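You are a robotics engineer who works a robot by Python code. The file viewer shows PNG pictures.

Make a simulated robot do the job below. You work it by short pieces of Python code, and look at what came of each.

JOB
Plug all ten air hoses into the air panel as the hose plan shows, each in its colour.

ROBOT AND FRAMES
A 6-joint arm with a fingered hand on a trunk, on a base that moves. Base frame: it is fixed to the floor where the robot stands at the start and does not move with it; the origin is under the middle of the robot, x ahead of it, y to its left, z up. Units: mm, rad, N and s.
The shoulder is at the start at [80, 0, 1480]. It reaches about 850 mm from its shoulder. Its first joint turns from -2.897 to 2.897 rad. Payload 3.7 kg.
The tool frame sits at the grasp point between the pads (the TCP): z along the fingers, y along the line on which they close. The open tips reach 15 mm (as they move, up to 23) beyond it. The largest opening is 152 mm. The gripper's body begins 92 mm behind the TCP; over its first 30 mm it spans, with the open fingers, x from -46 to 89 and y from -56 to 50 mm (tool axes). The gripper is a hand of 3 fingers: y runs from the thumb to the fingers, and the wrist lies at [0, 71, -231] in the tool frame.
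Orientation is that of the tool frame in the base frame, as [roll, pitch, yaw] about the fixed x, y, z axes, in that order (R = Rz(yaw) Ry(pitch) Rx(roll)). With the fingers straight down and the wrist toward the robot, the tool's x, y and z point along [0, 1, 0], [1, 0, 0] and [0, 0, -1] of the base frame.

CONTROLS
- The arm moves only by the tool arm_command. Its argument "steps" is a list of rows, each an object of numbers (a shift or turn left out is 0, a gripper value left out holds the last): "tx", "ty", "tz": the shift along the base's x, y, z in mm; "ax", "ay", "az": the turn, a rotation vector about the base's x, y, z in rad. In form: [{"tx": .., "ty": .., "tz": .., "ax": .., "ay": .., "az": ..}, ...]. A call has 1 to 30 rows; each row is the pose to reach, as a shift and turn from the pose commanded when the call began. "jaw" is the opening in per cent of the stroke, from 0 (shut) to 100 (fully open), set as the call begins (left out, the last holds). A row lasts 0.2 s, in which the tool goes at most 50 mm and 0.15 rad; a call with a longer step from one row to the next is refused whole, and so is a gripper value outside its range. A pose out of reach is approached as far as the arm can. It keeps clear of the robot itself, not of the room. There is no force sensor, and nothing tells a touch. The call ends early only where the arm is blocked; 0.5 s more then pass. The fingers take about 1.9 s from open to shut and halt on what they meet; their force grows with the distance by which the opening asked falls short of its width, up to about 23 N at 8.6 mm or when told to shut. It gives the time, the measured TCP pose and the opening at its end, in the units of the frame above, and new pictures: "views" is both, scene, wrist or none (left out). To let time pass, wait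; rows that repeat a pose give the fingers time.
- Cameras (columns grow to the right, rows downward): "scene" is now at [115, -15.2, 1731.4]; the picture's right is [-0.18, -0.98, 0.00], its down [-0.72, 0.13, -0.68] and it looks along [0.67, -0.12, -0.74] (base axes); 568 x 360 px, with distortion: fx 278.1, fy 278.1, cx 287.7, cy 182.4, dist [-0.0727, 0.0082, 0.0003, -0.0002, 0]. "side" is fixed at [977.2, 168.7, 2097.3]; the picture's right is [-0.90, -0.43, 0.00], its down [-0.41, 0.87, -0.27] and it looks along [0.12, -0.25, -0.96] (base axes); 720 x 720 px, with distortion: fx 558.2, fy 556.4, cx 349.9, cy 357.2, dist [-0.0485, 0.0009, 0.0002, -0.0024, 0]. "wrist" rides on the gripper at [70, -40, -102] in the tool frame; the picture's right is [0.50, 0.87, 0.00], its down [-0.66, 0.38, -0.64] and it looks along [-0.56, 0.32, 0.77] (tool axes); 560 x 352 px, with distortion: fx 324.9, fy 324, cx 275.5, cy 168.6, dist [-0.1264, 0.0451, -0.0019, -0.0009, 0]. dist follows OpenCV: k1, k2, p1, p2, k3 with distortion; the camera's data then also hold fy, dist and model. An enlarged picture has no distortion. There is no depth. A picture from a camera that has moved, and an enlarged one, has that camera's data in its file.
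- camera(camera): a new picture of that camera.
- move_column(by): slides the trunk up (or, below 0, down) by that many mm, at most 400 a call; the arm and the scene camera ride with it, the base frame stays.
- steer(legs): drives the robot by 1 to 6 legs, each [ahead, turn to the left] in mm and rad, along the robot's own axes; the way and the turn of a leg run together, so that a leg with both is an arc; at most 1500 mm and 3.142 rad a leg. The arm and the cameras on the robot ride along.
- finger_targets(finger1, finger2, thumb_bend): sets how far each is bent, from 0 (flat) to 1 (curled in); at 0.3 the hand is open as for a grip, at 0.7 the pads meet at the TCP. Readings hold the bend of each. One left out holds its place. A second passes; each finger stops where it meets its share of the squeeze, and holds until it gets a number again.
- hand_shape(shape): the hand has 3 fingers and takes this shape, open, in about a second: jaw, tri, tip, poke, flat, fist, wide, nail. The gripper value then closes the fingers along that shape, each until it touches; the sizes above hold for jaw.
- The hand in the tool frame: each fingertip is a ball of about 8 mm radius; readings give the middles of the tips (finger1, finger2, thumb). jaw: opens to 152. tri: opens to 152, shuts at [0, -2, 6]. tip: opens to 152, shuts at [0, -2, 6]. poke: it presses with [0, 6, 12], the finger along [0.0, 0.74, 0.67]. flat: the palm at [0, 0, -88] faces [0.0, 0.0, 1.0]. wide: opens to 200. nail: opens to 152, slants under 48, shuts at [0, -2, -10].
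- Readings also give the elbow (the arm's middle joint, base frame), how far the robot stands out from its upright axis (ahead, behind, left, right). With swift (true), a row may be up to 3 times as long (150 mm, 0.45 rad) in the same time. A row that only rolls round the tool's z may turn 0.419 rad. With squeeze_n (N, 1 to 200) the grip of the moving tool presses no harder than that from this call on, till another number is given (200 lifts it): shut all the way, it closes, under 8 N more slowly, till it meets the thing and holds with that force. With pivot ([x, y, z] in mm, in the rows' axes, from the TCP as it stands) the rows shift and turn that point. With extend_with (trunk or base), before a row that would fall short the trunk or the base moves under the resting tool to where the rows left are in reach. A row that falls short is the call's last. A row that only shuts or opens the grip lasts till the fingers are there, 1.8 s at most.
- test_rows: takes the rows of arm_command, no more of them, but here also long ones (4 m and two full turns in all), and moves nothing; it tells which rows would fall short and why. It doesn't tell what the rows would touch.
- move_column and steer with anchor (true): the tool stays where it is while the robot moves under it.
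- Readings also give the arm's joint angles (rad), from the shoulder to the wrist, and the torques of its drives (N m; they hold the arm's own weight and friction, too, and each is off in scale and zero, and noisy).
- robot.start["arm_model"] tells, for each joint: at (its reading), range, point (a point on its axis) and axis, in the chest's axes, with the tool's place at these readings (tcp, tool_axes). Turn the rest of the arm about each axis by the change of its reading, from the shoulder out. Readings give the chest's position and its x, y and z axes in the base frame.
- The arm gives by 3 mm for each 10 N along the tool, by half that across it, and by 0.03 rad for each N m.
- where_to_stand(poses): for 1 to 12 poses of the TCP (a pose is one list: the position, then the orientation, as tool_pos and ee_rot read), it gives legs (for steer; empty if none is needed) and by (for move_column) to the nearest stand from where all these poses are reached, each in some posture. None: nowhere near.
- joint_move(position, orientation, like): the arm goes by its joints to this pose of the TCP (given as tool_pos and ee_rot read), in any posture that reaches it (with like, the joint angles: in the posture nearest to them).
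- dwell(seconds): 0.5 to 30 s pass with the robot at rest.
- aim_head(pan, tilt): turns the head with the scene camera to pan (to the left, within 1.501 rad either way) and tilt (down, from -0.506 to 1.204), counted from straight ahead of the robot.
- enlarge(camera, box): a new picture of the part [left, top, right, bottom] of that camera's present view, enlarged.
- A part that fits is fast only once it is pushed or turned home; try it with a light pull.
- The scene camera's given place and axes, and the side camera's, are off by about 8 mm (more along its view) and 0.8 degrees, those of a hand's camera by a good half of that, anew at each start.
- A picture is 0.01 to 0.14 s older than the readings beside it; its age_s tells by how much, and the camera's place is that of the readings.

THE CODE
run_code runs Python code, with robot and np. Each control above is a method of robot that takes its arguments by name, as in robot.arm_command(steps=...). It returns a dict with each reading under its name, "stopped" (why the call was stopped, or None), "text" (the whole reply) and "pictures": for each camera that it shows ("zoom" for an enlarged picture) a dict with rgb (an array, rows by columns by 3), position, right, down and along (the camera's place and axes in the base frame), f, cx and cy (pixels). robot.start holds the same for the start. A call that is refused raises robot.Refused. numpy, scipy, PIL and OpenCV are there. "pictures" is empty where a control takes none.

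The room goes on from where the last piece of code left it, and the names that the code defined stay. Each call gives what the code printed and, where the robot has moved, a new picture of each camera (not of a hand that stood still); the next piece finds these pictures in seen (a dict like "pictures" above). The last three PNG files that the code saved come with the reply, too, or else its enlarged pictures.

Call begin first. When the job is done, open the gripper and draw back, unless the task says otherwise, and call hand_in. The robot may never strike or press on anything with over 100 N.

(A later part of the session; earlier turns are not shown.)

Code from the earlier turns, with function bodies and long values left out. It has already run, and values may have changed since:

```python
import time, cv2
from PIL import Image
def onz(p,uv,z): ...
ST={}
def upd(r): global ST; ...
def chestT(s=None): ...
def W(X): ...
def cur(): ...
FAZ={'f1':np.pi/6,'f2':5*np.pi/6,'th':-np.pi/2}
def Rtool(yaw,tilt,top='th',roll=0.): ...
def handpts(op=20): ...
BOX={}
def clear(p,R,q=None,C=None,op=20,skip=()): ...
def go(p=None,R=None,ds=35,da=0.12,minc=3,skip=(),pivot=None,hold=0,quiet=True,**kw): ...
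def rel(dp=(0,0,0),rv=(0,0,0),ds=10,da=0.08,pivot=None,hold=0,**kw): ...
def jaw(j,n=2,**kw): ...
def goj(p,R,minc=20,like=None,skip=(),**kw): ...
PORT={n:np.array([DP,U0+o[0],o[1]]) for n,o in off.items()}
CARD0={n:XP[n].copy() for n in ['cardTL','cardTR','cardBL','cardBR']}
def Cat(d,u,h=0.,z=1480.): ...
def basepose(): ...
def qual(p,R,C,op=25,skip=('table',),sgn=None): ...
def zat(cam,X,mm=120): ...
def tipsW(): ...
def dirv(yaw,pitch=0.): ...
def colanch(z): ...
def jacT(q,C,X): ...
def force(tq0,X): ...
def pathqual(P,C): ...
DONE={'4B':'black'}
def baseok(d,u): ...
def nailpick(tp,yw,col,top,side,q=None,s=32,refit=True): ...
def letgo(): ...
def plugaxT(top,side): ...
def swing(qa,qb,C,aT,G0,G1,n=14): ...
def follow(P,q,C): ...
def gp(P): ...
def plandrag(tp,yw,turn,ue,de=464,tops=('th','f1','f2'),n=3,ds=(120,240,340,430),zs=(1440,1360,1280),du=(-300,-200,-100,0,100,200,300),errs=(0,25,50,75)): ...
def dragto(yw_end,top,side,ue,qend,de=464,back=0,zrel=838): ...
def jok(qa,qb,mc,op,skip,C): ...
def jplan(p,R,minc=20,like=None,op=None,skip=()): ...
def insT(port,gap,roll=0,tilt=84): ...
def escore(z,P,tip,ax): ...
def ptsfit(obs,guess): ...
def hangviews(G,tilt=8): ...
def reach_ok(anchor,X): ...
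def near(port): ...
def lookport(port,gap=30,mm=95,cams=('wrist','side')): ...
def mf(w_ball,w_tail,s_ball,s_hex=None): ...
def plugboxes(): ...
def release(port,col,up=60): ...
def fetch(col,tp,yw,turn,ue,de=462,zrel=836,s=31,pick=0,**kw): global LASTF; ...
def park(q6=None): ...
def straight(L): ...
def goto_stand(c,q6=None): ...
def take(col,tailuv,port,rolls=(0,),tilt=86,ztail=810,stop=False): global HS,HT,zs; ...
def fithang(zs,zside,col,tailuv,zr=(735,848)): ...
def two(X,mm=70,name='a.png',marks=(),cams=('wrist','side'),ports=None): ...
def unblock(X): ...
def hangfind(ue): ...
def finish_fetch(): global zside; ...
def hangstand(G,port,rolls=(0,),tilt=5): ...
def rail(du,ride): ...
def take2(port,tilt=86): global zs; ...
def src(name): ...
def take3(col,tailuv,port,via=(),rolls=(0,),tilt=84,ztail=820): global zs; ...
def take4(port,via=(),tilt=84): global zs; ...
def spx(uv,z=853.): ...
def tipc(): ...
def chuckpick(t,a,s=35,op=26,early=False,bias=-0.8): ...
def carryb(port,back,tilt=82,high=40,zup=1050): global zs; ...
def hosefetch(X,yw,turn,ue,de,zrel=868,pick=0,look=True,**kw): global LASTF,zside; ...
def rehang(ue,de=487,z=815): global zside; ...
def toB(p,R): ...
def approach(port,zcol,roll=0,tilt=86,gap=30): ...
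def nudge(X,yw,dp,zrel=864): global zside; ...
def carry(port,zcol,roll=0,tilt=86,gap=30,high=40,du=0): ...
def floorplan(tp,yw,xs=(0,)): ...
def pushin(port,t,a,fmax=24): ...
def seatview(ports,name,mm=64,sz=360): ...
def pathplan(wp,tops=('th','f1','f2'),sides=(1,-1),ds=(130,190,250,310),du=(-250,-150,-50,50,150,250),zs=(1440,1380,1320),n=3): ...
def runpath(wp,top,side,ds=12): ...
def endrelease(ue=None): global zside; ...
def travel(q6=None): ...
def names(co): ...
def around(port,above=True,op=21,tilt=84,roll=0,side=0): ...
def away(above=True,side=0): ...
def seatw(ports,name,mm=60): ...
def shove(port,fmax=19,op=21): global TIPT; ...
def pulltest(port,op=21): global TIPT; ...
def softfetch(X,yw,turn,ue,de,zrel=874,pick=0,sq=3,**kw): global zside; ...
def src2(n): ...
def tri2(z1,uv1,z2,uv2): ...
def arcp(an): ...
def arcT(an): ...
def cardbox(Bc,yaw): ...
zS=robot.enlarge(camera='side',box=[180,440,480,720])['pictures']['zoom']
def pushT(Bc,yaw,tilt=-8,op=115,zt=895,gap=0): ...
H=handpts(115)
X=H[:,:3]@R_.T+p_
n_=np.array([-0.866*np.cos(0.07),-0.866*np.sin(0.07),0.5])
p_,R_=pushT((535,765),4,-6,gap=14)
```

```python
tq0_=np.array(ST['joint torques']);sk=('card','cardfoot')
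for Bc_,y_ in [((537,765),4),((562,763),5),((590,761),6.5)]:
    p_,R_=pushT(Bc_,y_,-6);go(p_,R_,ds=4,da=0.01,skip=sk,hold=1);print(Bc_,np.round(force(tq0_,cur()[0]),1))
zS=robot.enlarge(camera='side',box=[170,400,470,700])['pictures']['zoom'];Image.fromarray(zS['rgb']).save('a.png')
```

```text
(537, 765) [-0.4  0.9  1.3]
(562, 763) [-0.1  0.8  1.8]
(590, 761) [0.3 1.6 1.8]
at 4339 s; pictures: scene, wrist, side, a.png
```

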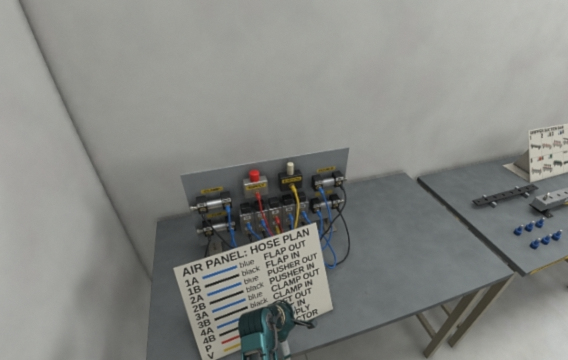

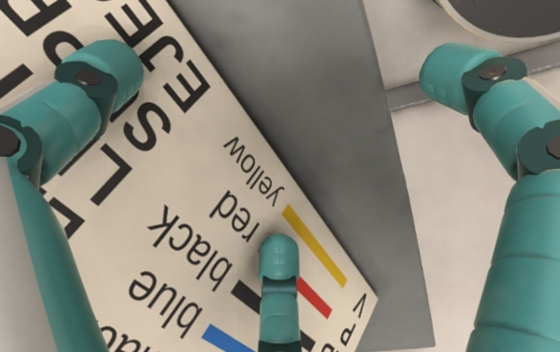

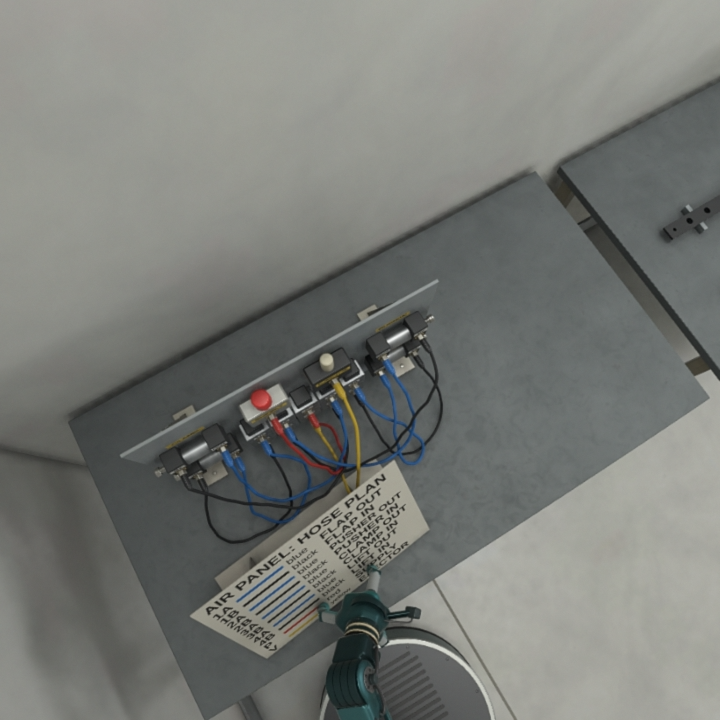

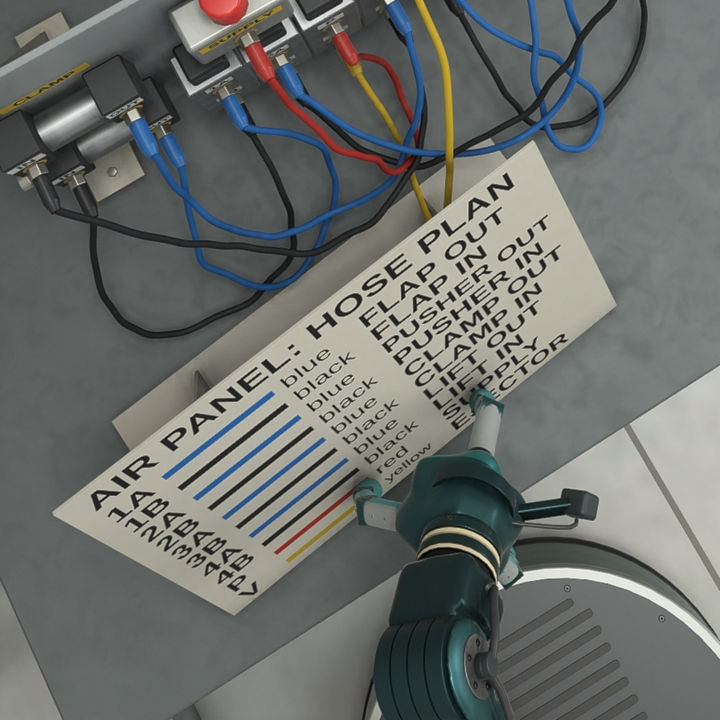

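```python
def cardpose(z,bl,br):
    BL=W(onz(z,bl,855));BR=W(onz(z,br,855));y=np.degrees(np.arctan2(*(BL-BR)[[1,0]]))-90;Bc=(BL+BR)/2
    print('BL',np.round(BL),'BR',np.round(BR),'Bc',np.round(Bc),'yaw',round(y,1),'corner moves',np.round(np.linalg.norm((BL-CARD0['cardBL'])[:2])),np.round(np.linalg.norm((BR-CARD0['cardBR'])[:2])));return Bc,y
cardpose(zS,(235,615),(617,306))
for Bc_,y_ in [((608,760),7.3),((626,759),8.2)]:
    p_,R_=pushT(Bc_,y_,-6);go(p_,R_,ds=3,da=0.01,skip=sk,hold=1);print(Bc_,np.round(force(tq0_,cur()[0]),1))
zS=robot.enlarge(camera='side',box=[160,380,460,680])['pictures']['zoom'];Image.fromarray(zS['rgb']).save('a.png')
```

```text
BL [555. 975. 855.] BR [601. 555. 855.] Bc [578. 765. 855.] yaw 6.3 corner moves 76.0 118.0
(608, 760) [ 2.1  0.1 -1. ]
(626, 759) [ 2.1  0.6 -1.3]
at 4343 s; pictures: scene, wrist, side, a.png
```

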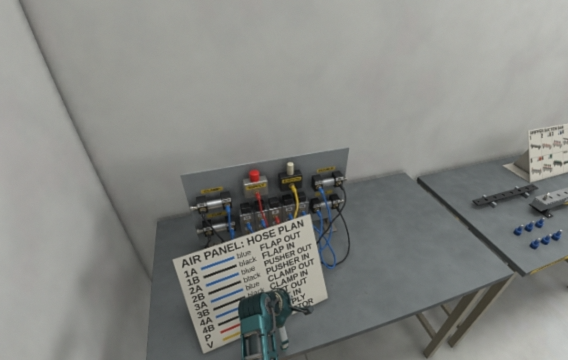

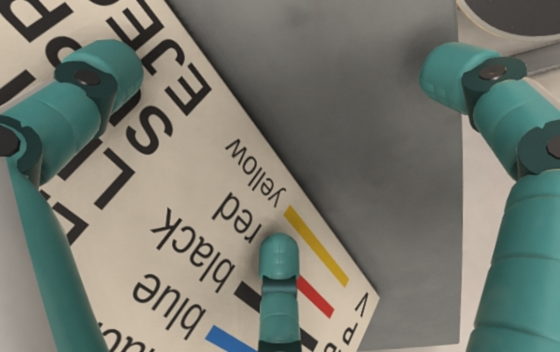

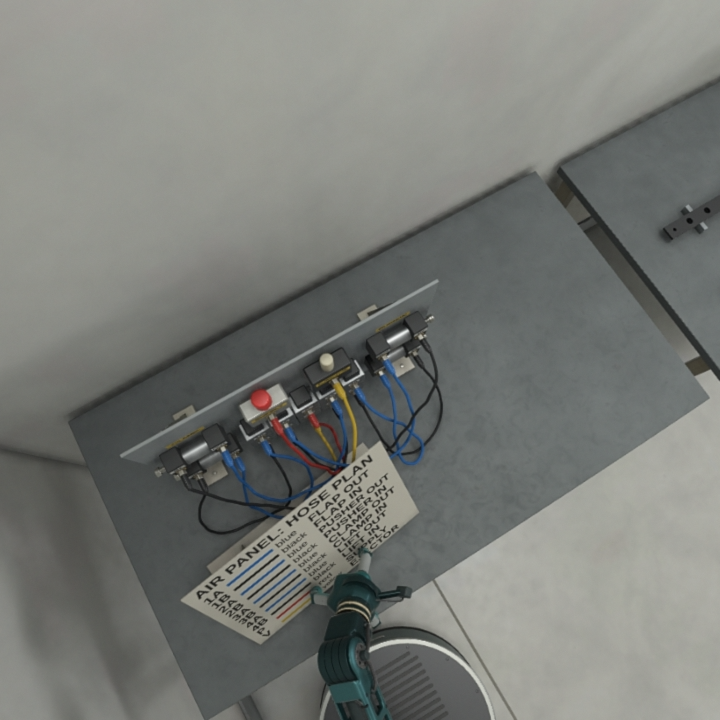

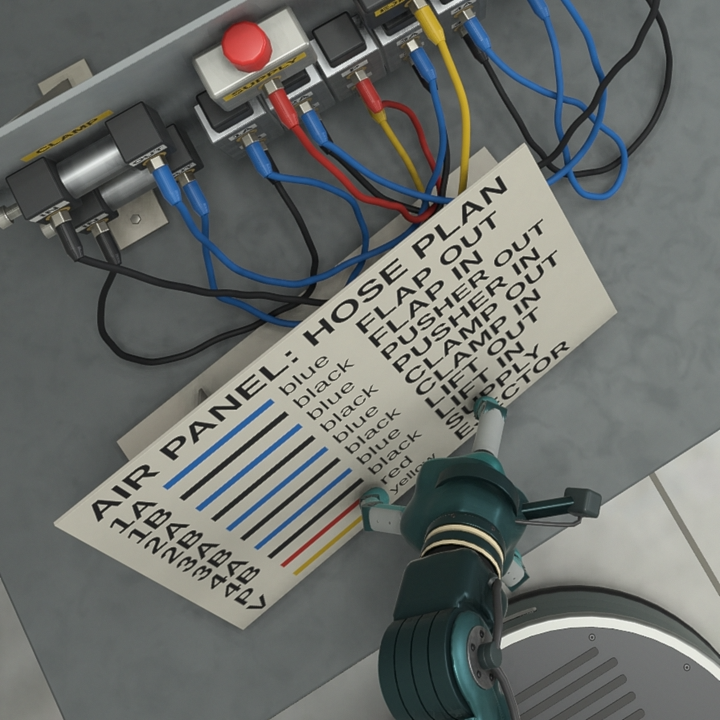

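```python
cardpose(zS,(244,629),(618,313))
for Bc_,y_ in [((646,758),9),((666,758),9.8)]:
    p_,R_=pushT(Bc_,y_,-6);go(p_,R_,ds=3,da=0.01,skip=sk,hold=1);print(Bc_,np.round(force(tq0_,cur()[0]),1))
rel([-25,0,5],ds=6,hold=2)
zS=robot.enlarge(camera='side',box=[150,360,450,660])['pictures']['zoom'];Image.fromarray(zS['rgb']).save('a.png')
```

```text
BL [585. 973. 855.] BR [642. 555. 855.] Bc [614. 764. 855.] yaw 7.8 corner moves 46.0 77.0
(646, 758) [ 4.   2.2 -1.7]
(666, 758) [ 7.5  1.5 -4. ]
at 4349 s; pictures: scene, wrist, side, a.png
```

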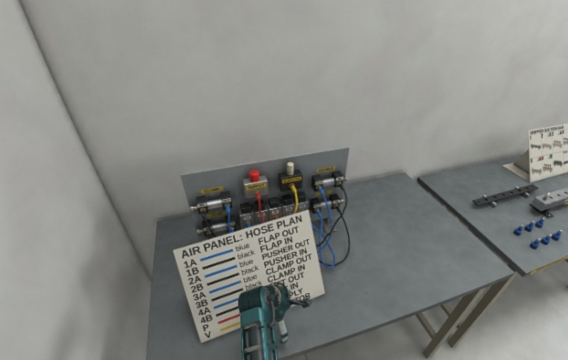

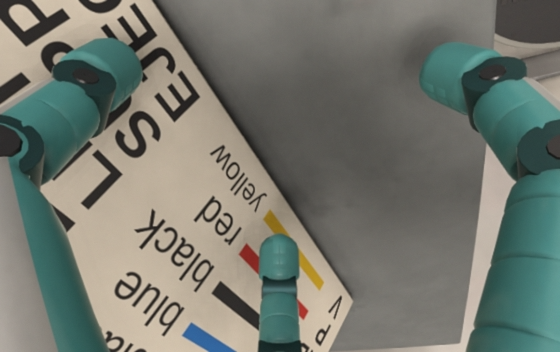

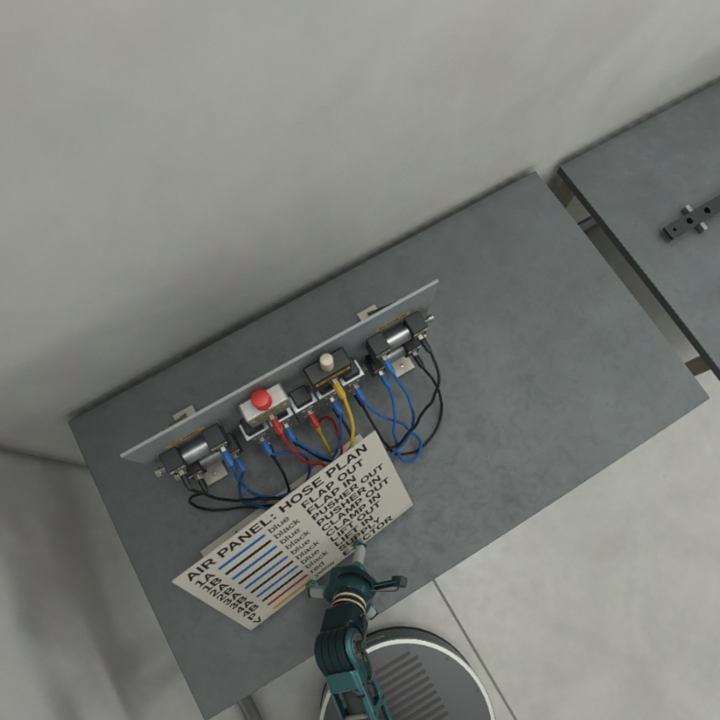

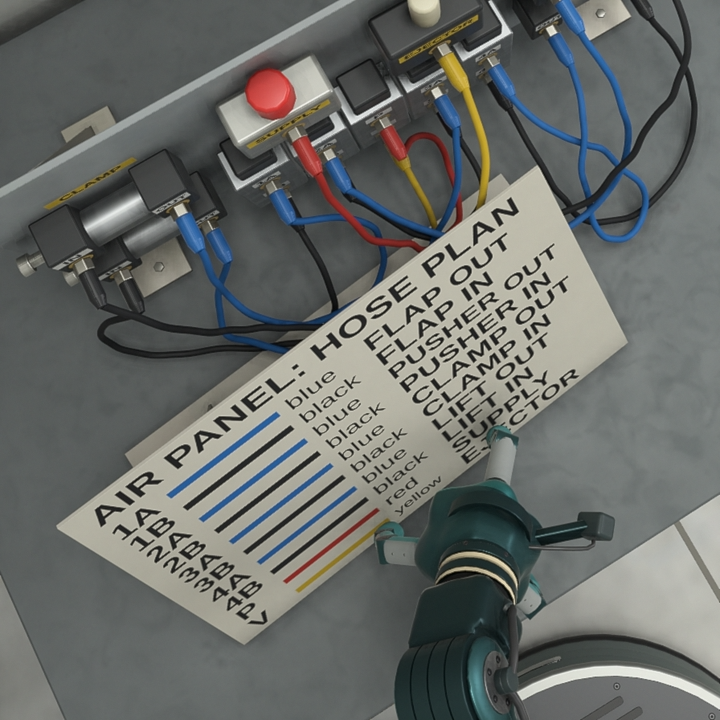

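```python
Bc_,y_=cardpose(zS,(245,644),(628,343))
for nm,uv in [('cardTL',(57,526)),('cardTR',(537,165))]:
    X=W(onz(zS,uv,1112));print(nm,np.round(X),np.round(X-CARD0[nm]))
seatview(['1A','2A','P','3A','4A','SUP'],'a.png');seatview(['1B','2B','V','3B','4B','EJ'],'b.png');seatview(['FLAP_OUT','FLAP_IN','CLAMP_OUT','CLAMP_IN','LIFT_OUT','LIFT_IN','PUSH_OUT','PUSH_IN'],'c.png')
```

```text
BL [619. 977. 855.] BR [663. 558. 855.] Bc [641. 768. 855.] yaw 6.0 corner moves 17.0 57.0
cardTL [ 773.  995. 1112.] [-5. -2. -2.]
cardTR [ 818.  574. 1112.] [-50. -12.   1.]
at 4349 s; pictures: a.png, b.png, c.png
```

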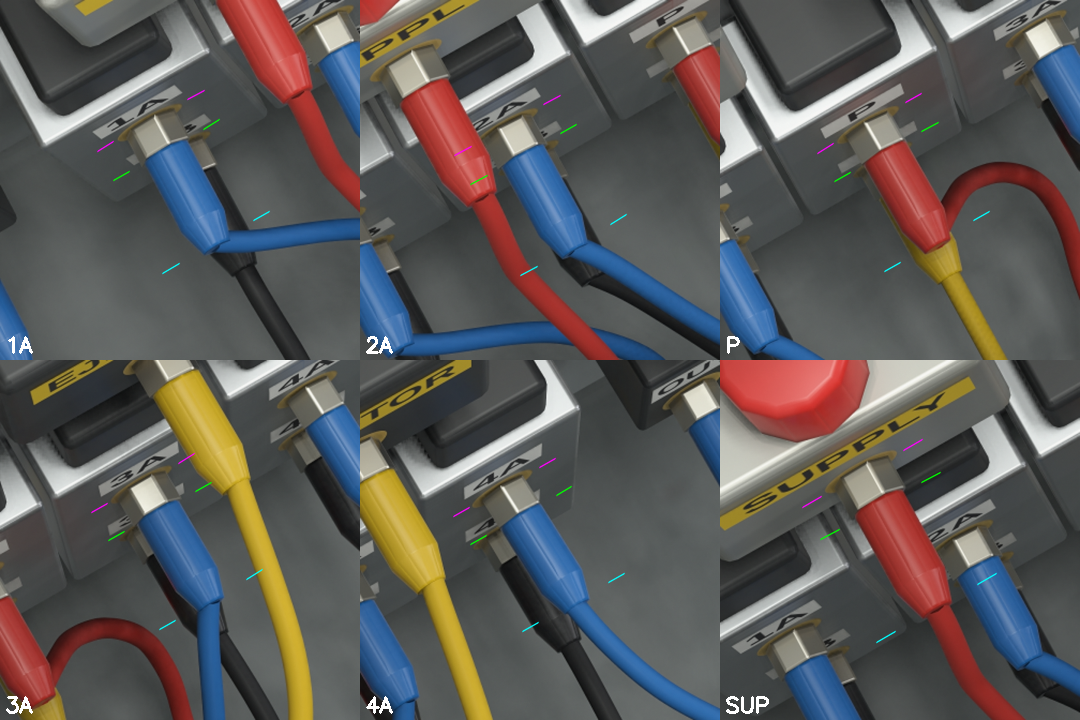

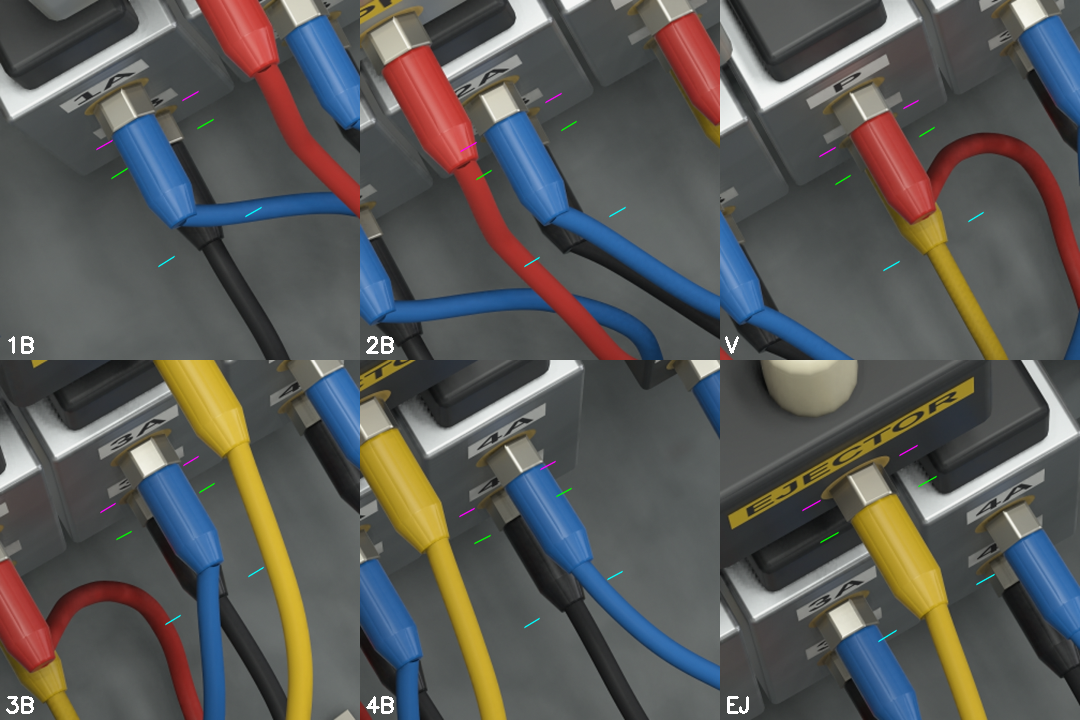

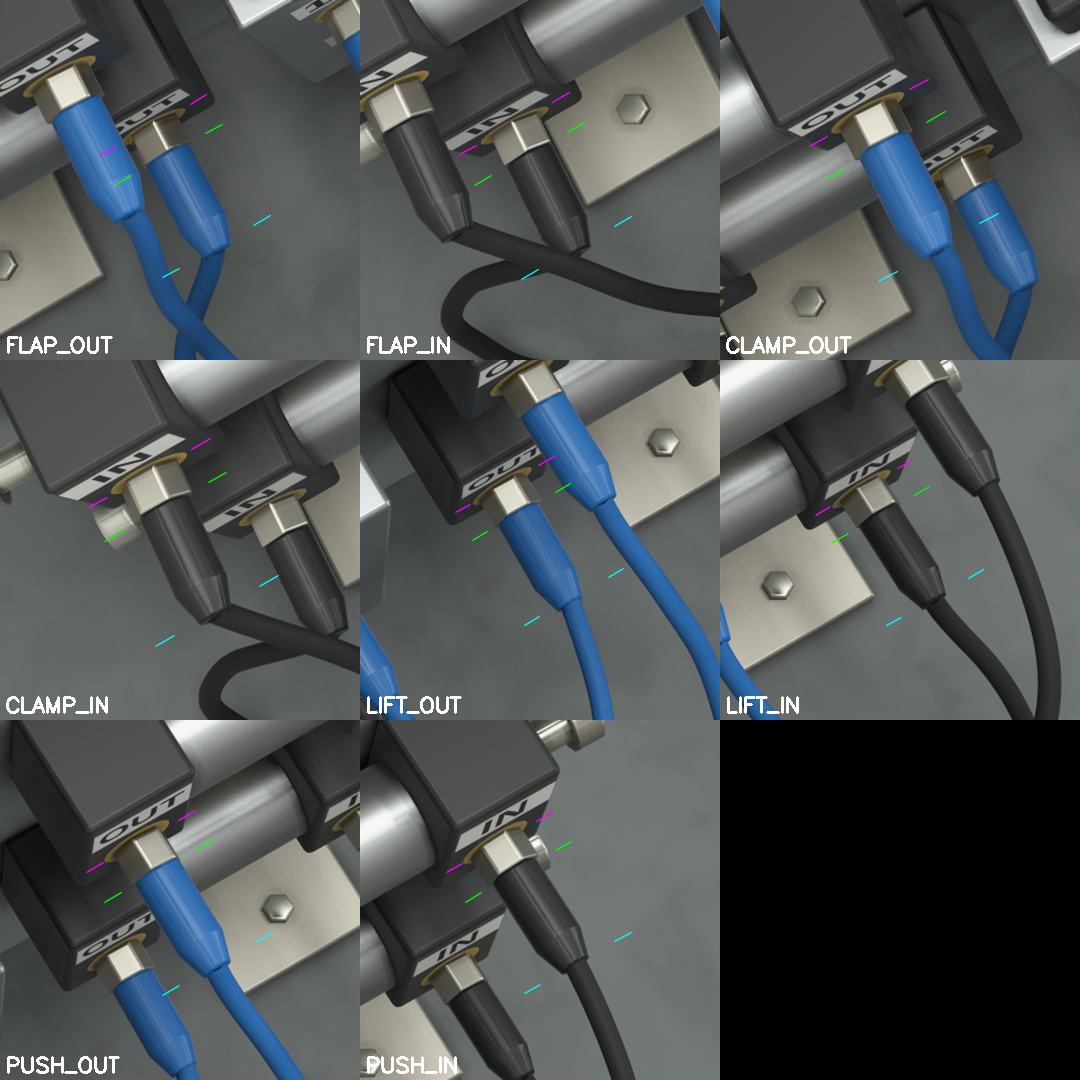

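```python
cardbox(Bc_,y_)
rel([-50,0,40],ds=12);jaw(60,n=2);rel([-30,0,40],ds=12)
Rv=Rtool(180,0,'f1')
for st_ in [(200,560,0,1440),(200,560,0,1477),(200,480,0,1477)]:
    print(st_,[round(float(qual(np.array(p_,float),Rtool(180,tl,'f1'),Cat(*st_))[0]),2) for p_,tl in [((790,440,1160),0),((790,440,1160),-15),((800,480,1180),-15)]])
goto_stand((200,520,0,1477),0.0)
zS=robot.enlarge(camera='side',box=[150,360,450,660])['pictures']['zoom'];Image.fromarray(zS['rgb']).save('a.png')
```

```text
(200, 560, 0, 1440) [0.16, 0.27, 0.21]
(200, 560, 0, 1477) [0.24, 0.36, 0.29]
(200, 480, 0, 1477) [0.16, 0.29, 0.23]
base [ 208.  517. 1442.] 1.2
at 4368 s; pictures: scene, wrist, side, a.png
```

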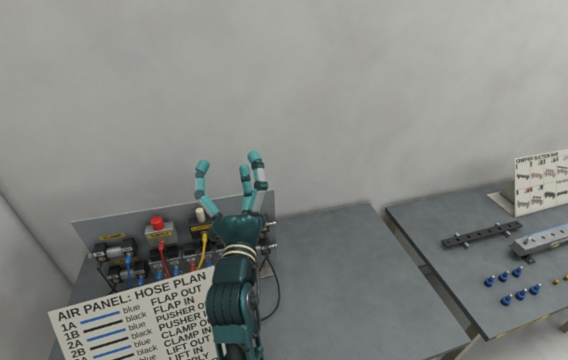

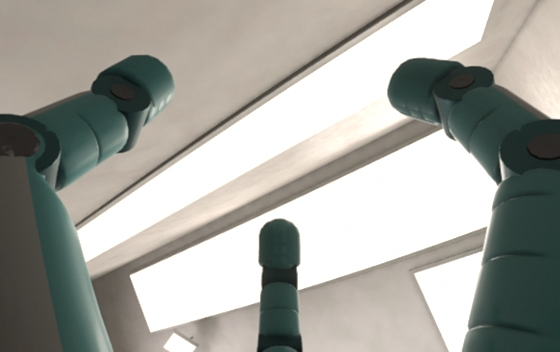

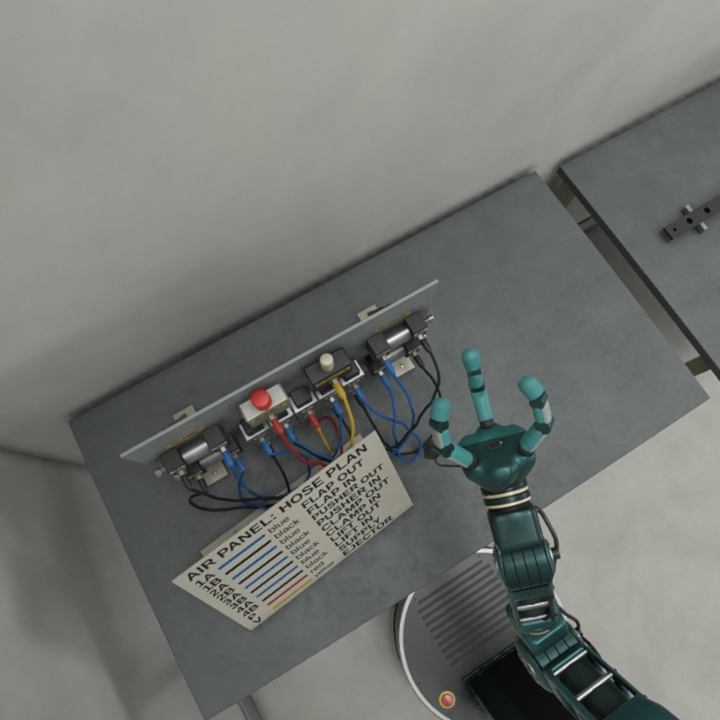

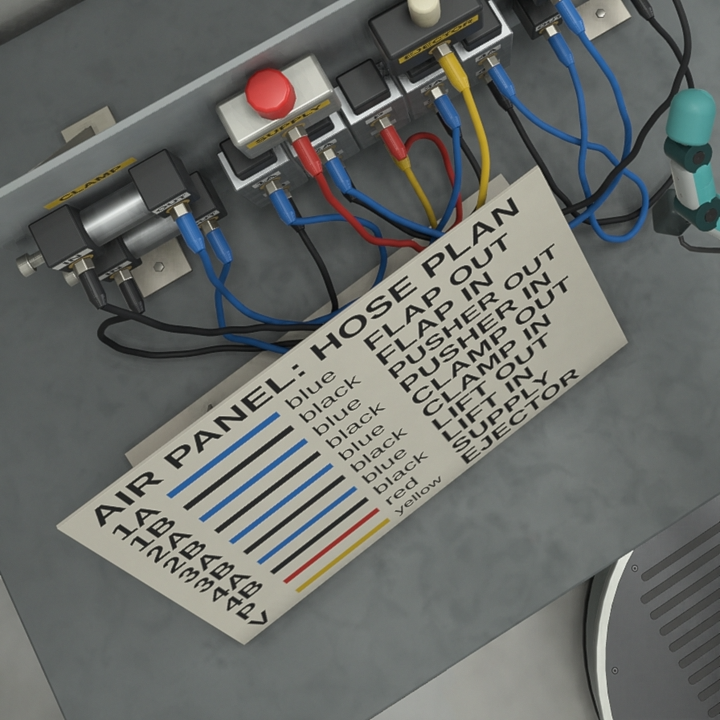

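```python
R_=Rtool(180,-8,'f1');p_=np.array([830,455,1190.])
print(qual(p_,R_,chestT())[0],clear(p_,R_,op=91))
goj(p_,R_,ds=22,da=0.1)
zw=zat('wrist',np.array([810,640,940.]),380);Image.fromarray(cv2.resize(zw['rgb'],None,fx=1.6,fy=1.6,interpolation=cv2.INTER_CUBIC)).save('a.png')
```

```text
0.24164397210199495 (75.6, 'parts', 12)
at 4374 s; pictures: scene, wrist, side, a.png
```

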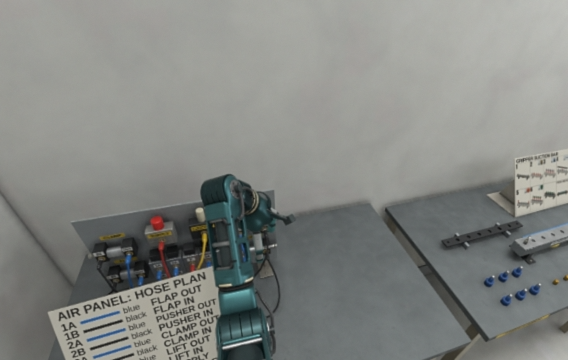

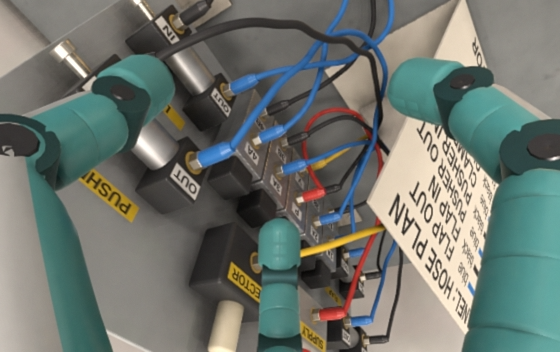

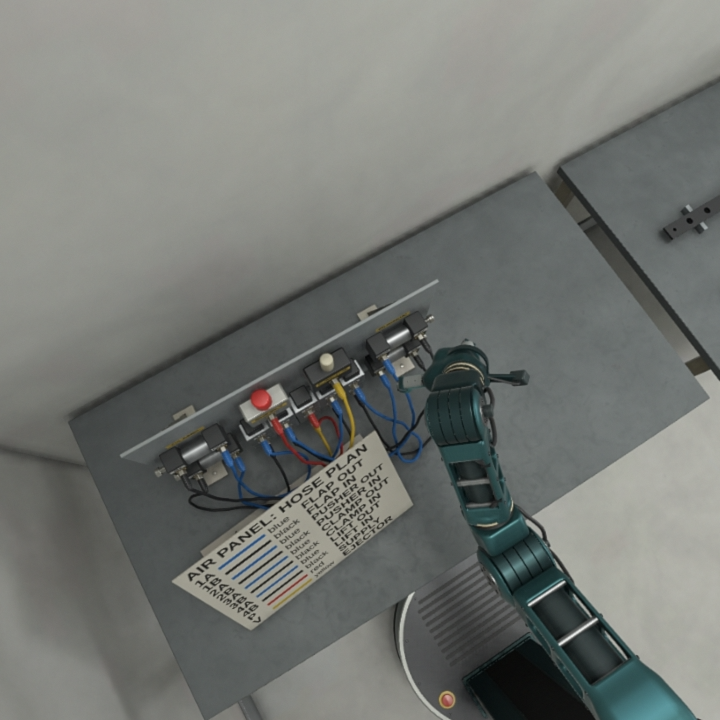

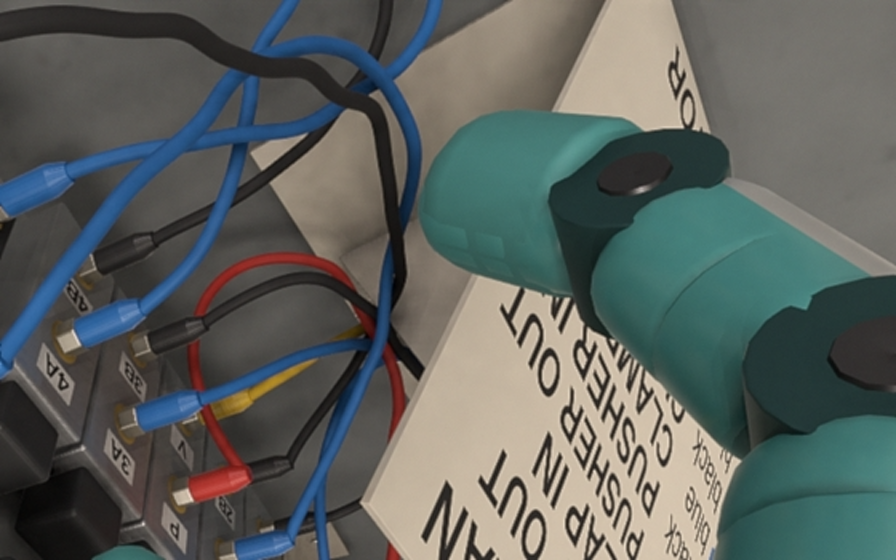

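```python
s0=robot.start['pictures']['side']['rgb'];s1=seen['side']['rgb']
def crop(im):return cv2.resize(im[380:660,130:450],None,fx=2.2,fy=2.2,interpolation=cv2.INTER_CUBIC)
Image.fromarray(np.hstack([crop(s0),crop(s1)])).save('a.png')
Image.fromarray(np.hstack([s0,s1])).save('b.png')
```

```text
at 4374 s; pictures: a.png, b.png
```

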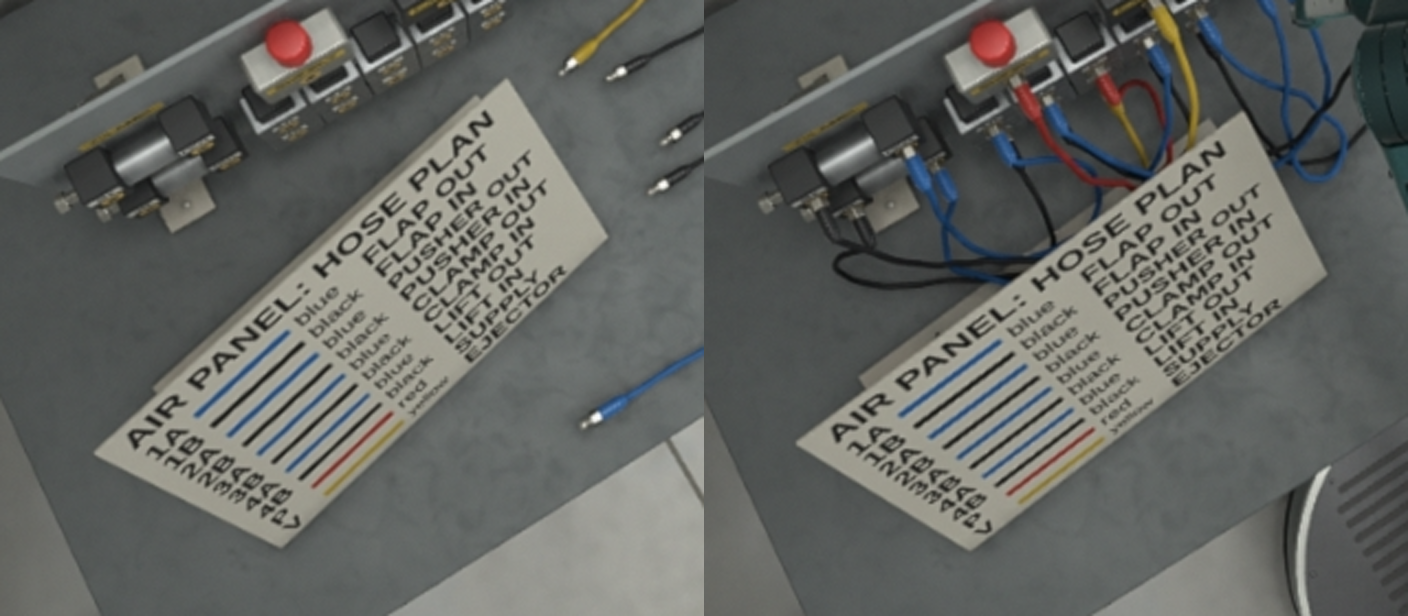

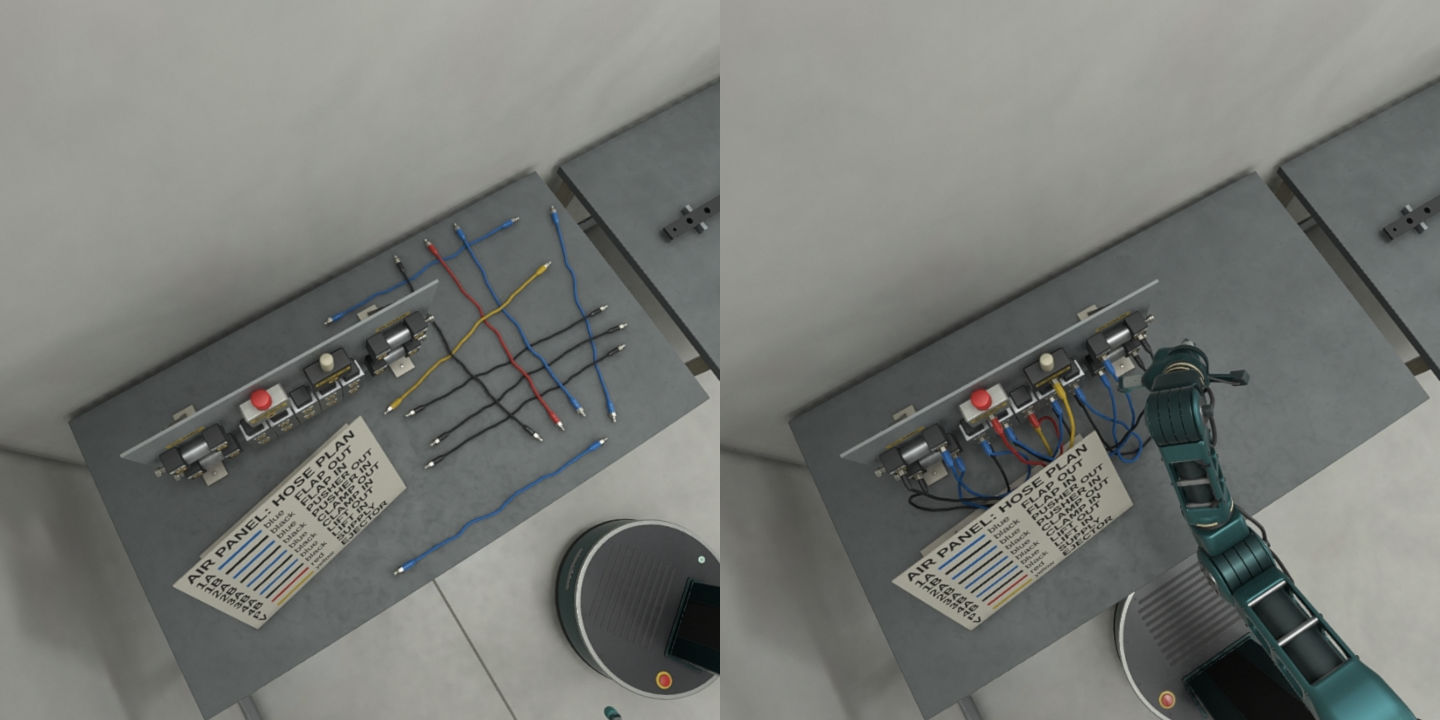

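```python
sp=seen['side']
def cpx(uv):return (130+(uv[0]+0.5)/2.2-0.5,380+(uv[1]+0.5)/2.2-0.5)
old=dict(TL=(94,453),TR=(506,78),BL=(282,548),BR=(608,237),RL=(152,388),RR=(478,95));new=dict(TL=(92,441),TR=(541,111),BL=(266,550),BR=(623,273),RL=(155,380),RR=(505,120))
O_={k:W(onz(sp,cpx(v),1112 if k[0]=='T' else 855)) for k,v in old.items()};N_={k:W(onz(sp,cpx(v),1112 if k[0]=='T' else 855)) for k,v in new.items()}
for k in O_:print(k,np.round(O_[k]),np.round(N_[k]),np.round(N_[k]-O_[k])[:2])
for a_,b_ in (('TL','TR'),('BL','BR'),('RL','RR')):
    dd=(N_[a_]+N_[b_]-O_[a_]-O_[b_])/2;print(a_[0],np.round(dd[:2]),round(np.linalg.norm(dd[:2])),[round(np.degrees(np.arctan2(*(D_[a_]-D_[b_])[[1,0]]))-90,1) for D_ in (O_,N_)])
```

```text
TL [ 766.  998. 1112.] [ 774.  995. 1112.] [ 9. -3.]
TR [ 855.  583. 1112.] [ 817.  573. 1112.] [-37. -10.]
BL [614. 964. 855.] [620. 978. 855.] [ 6. 14.]
BR [702. 551. 855.] [665. 557. 855.] [-37.   6.]
RL [ 804. 1005.  855.] [809. 999. 855.] [ 5. -6.]
RR [890. 590. 855.] [854. 579. 855.] [-36. -11.]
T [-14.  -6.] 16 [np.float64(12.1), np.float64(5.8)]
B [-16.  10.] 18 [np.float64(12.0), np.float64(6.1)]
R [-15.  -8.] 17 [np.float64(11.8), np.float64(6.2)]
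at 4374 s; pictures: none, as the robot has not moved
```

```python
seatw(['4B','3B','V','2B','1B','P','2A','3A','4A'],'a.png',mm=60)
```

```text
at 4374 s; pictures: a.png
```

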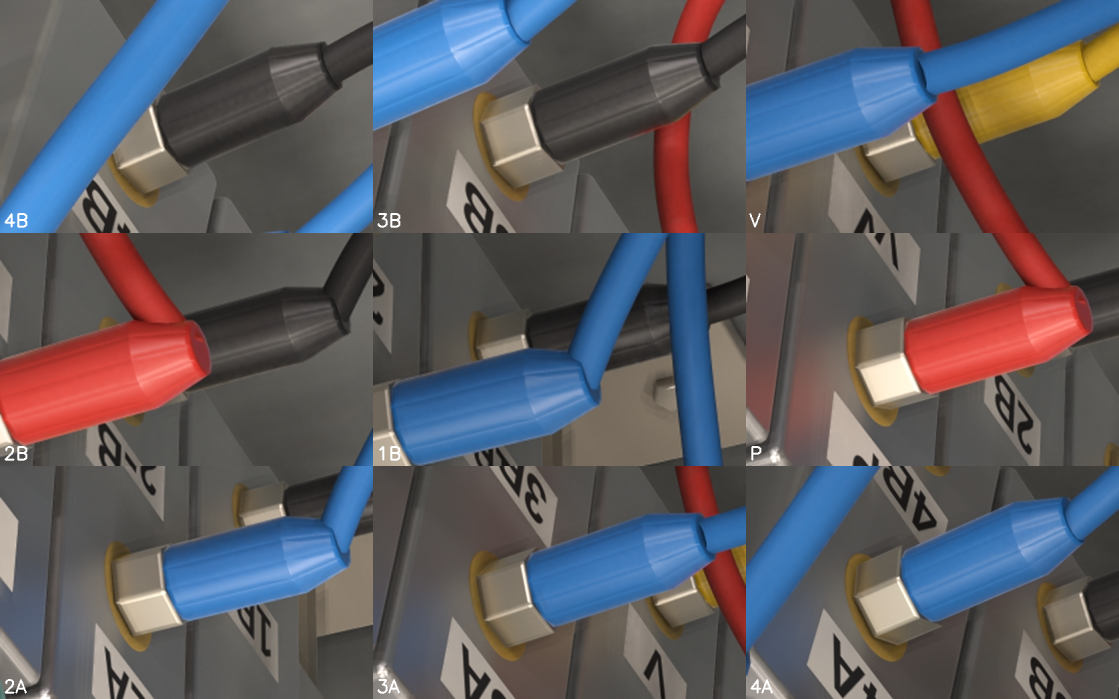

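```python
go([835,405,1178],Rtool(180,-8,'f1'),ds=12)
seatw(['2B','V','1B'],'a.png',mm=50)
zw=zat('wrist',PORT['2B']-[8,0,0],40);Image.fromarray(zw['rgb']).save('b.png')
```

```text
at 4376 s; pictures: scene, wrist, side, a.png, b.png
```

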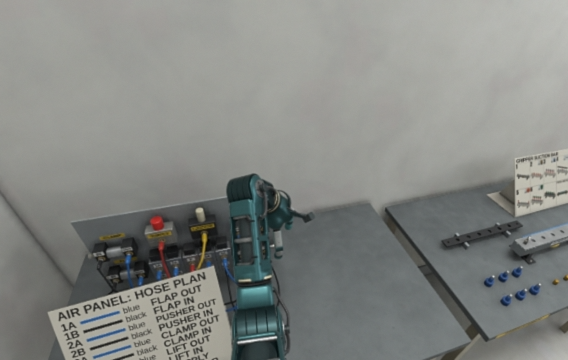

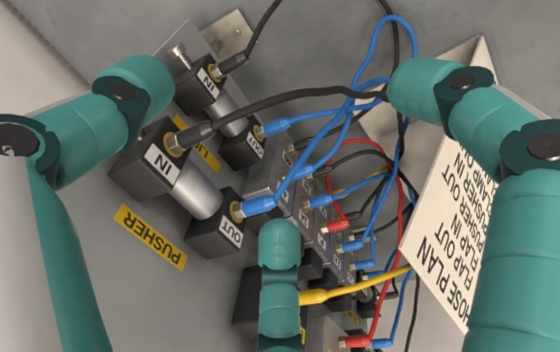

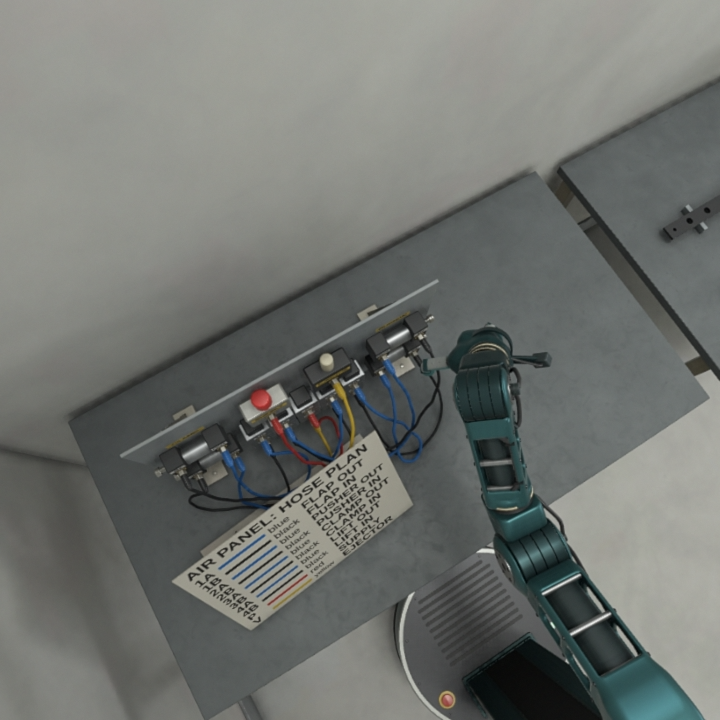

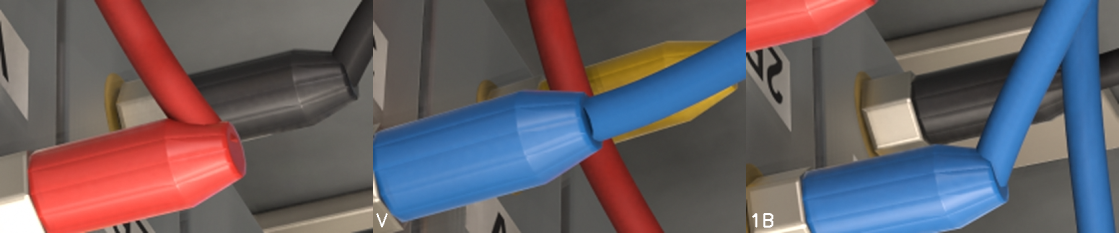

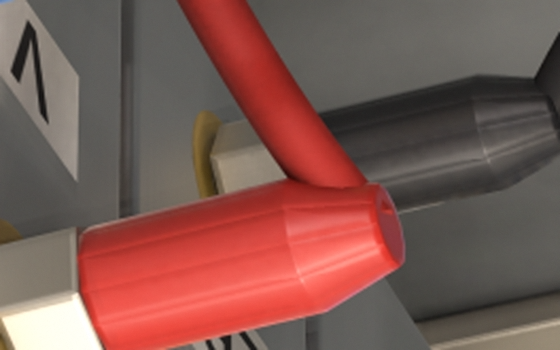

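```python
go([780,400,1230],Rtool(180,-12,'f1'),ds=14);travel(0.0);jaw(100,n=4,squeeze_n=200)
straight(-150);upd(robot.dwell(seconds=20))
zS=robot.enlarge(camera='side',box=[140,290,470,640])['pictures']['zoom'];Image.fromarray(zS['rgb']).save('a.png')
seatview(['1A','2A','P','3A','4A','SUP','1B','2B','V','3B','4B','EJ'],'b.png',sz=240)
print(cur()[0],ST['opening'],len(DONE),DONE)
```

```text
[ 620.751  469.524 1467.2  ] 150.6 20 {'4B': 'black', 'LIFT_IN': 'black', '4A': 'blue', 'LIFT_OUT': 'blue', '1B': 'black', 'FLAP_IN': 'black', 'V': 'yellow', '1A': 'blue', 'FLAP_OUT': 'blue', '2B': 'black', 'P': 'red', '3B': 'black', '3A': 'blue', '2A': 'blue', 'PUSH_OUT': 'blue', 'CLAMP_OUT': 'blue', 'SUP': 'red', 'CLAMP_IN': 'black', 'PUSH_IN': 'black', 'EJ': 'yellow'}
at 4407 s; pictures: scene, wrist, side, a.png, b.png
```

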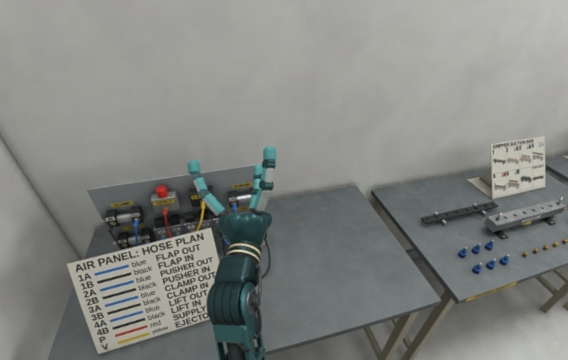

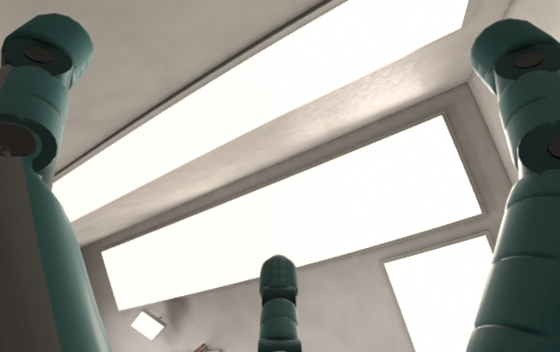

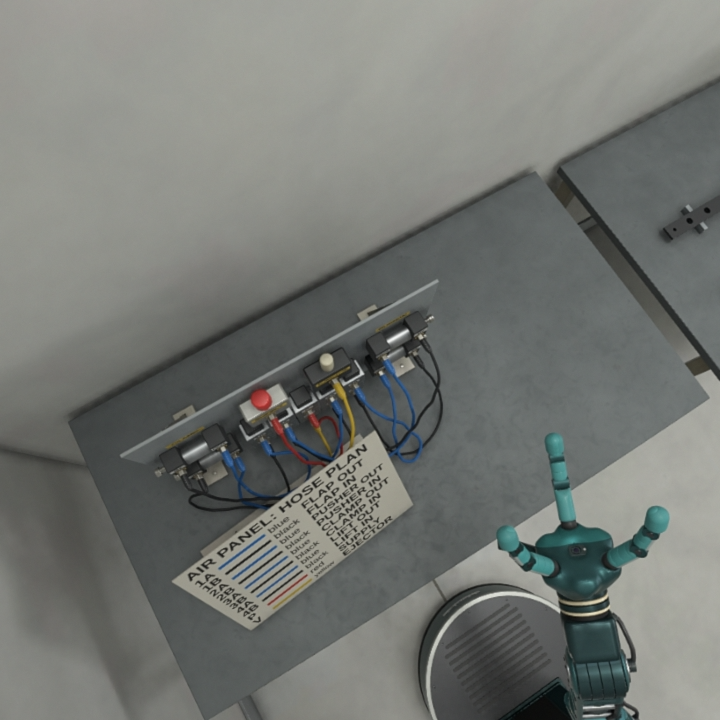

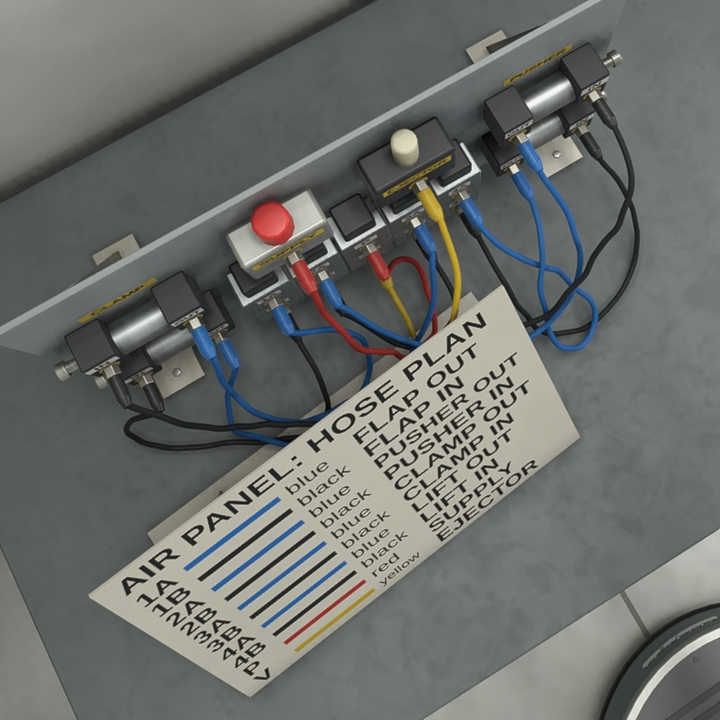

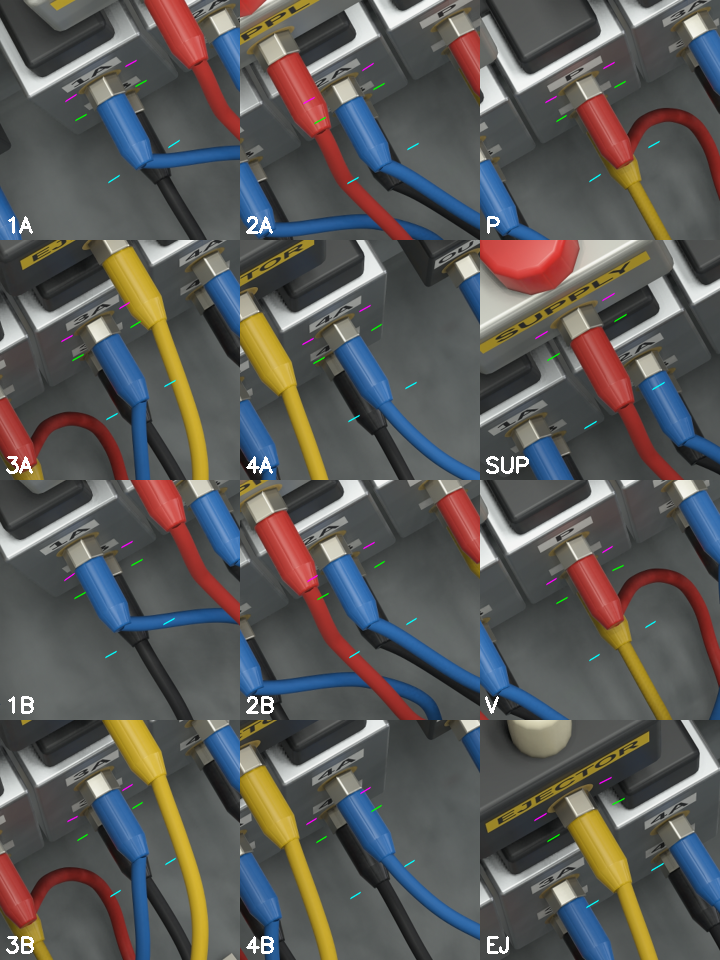

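Request:
hand_in()

```text
Handed in.
```

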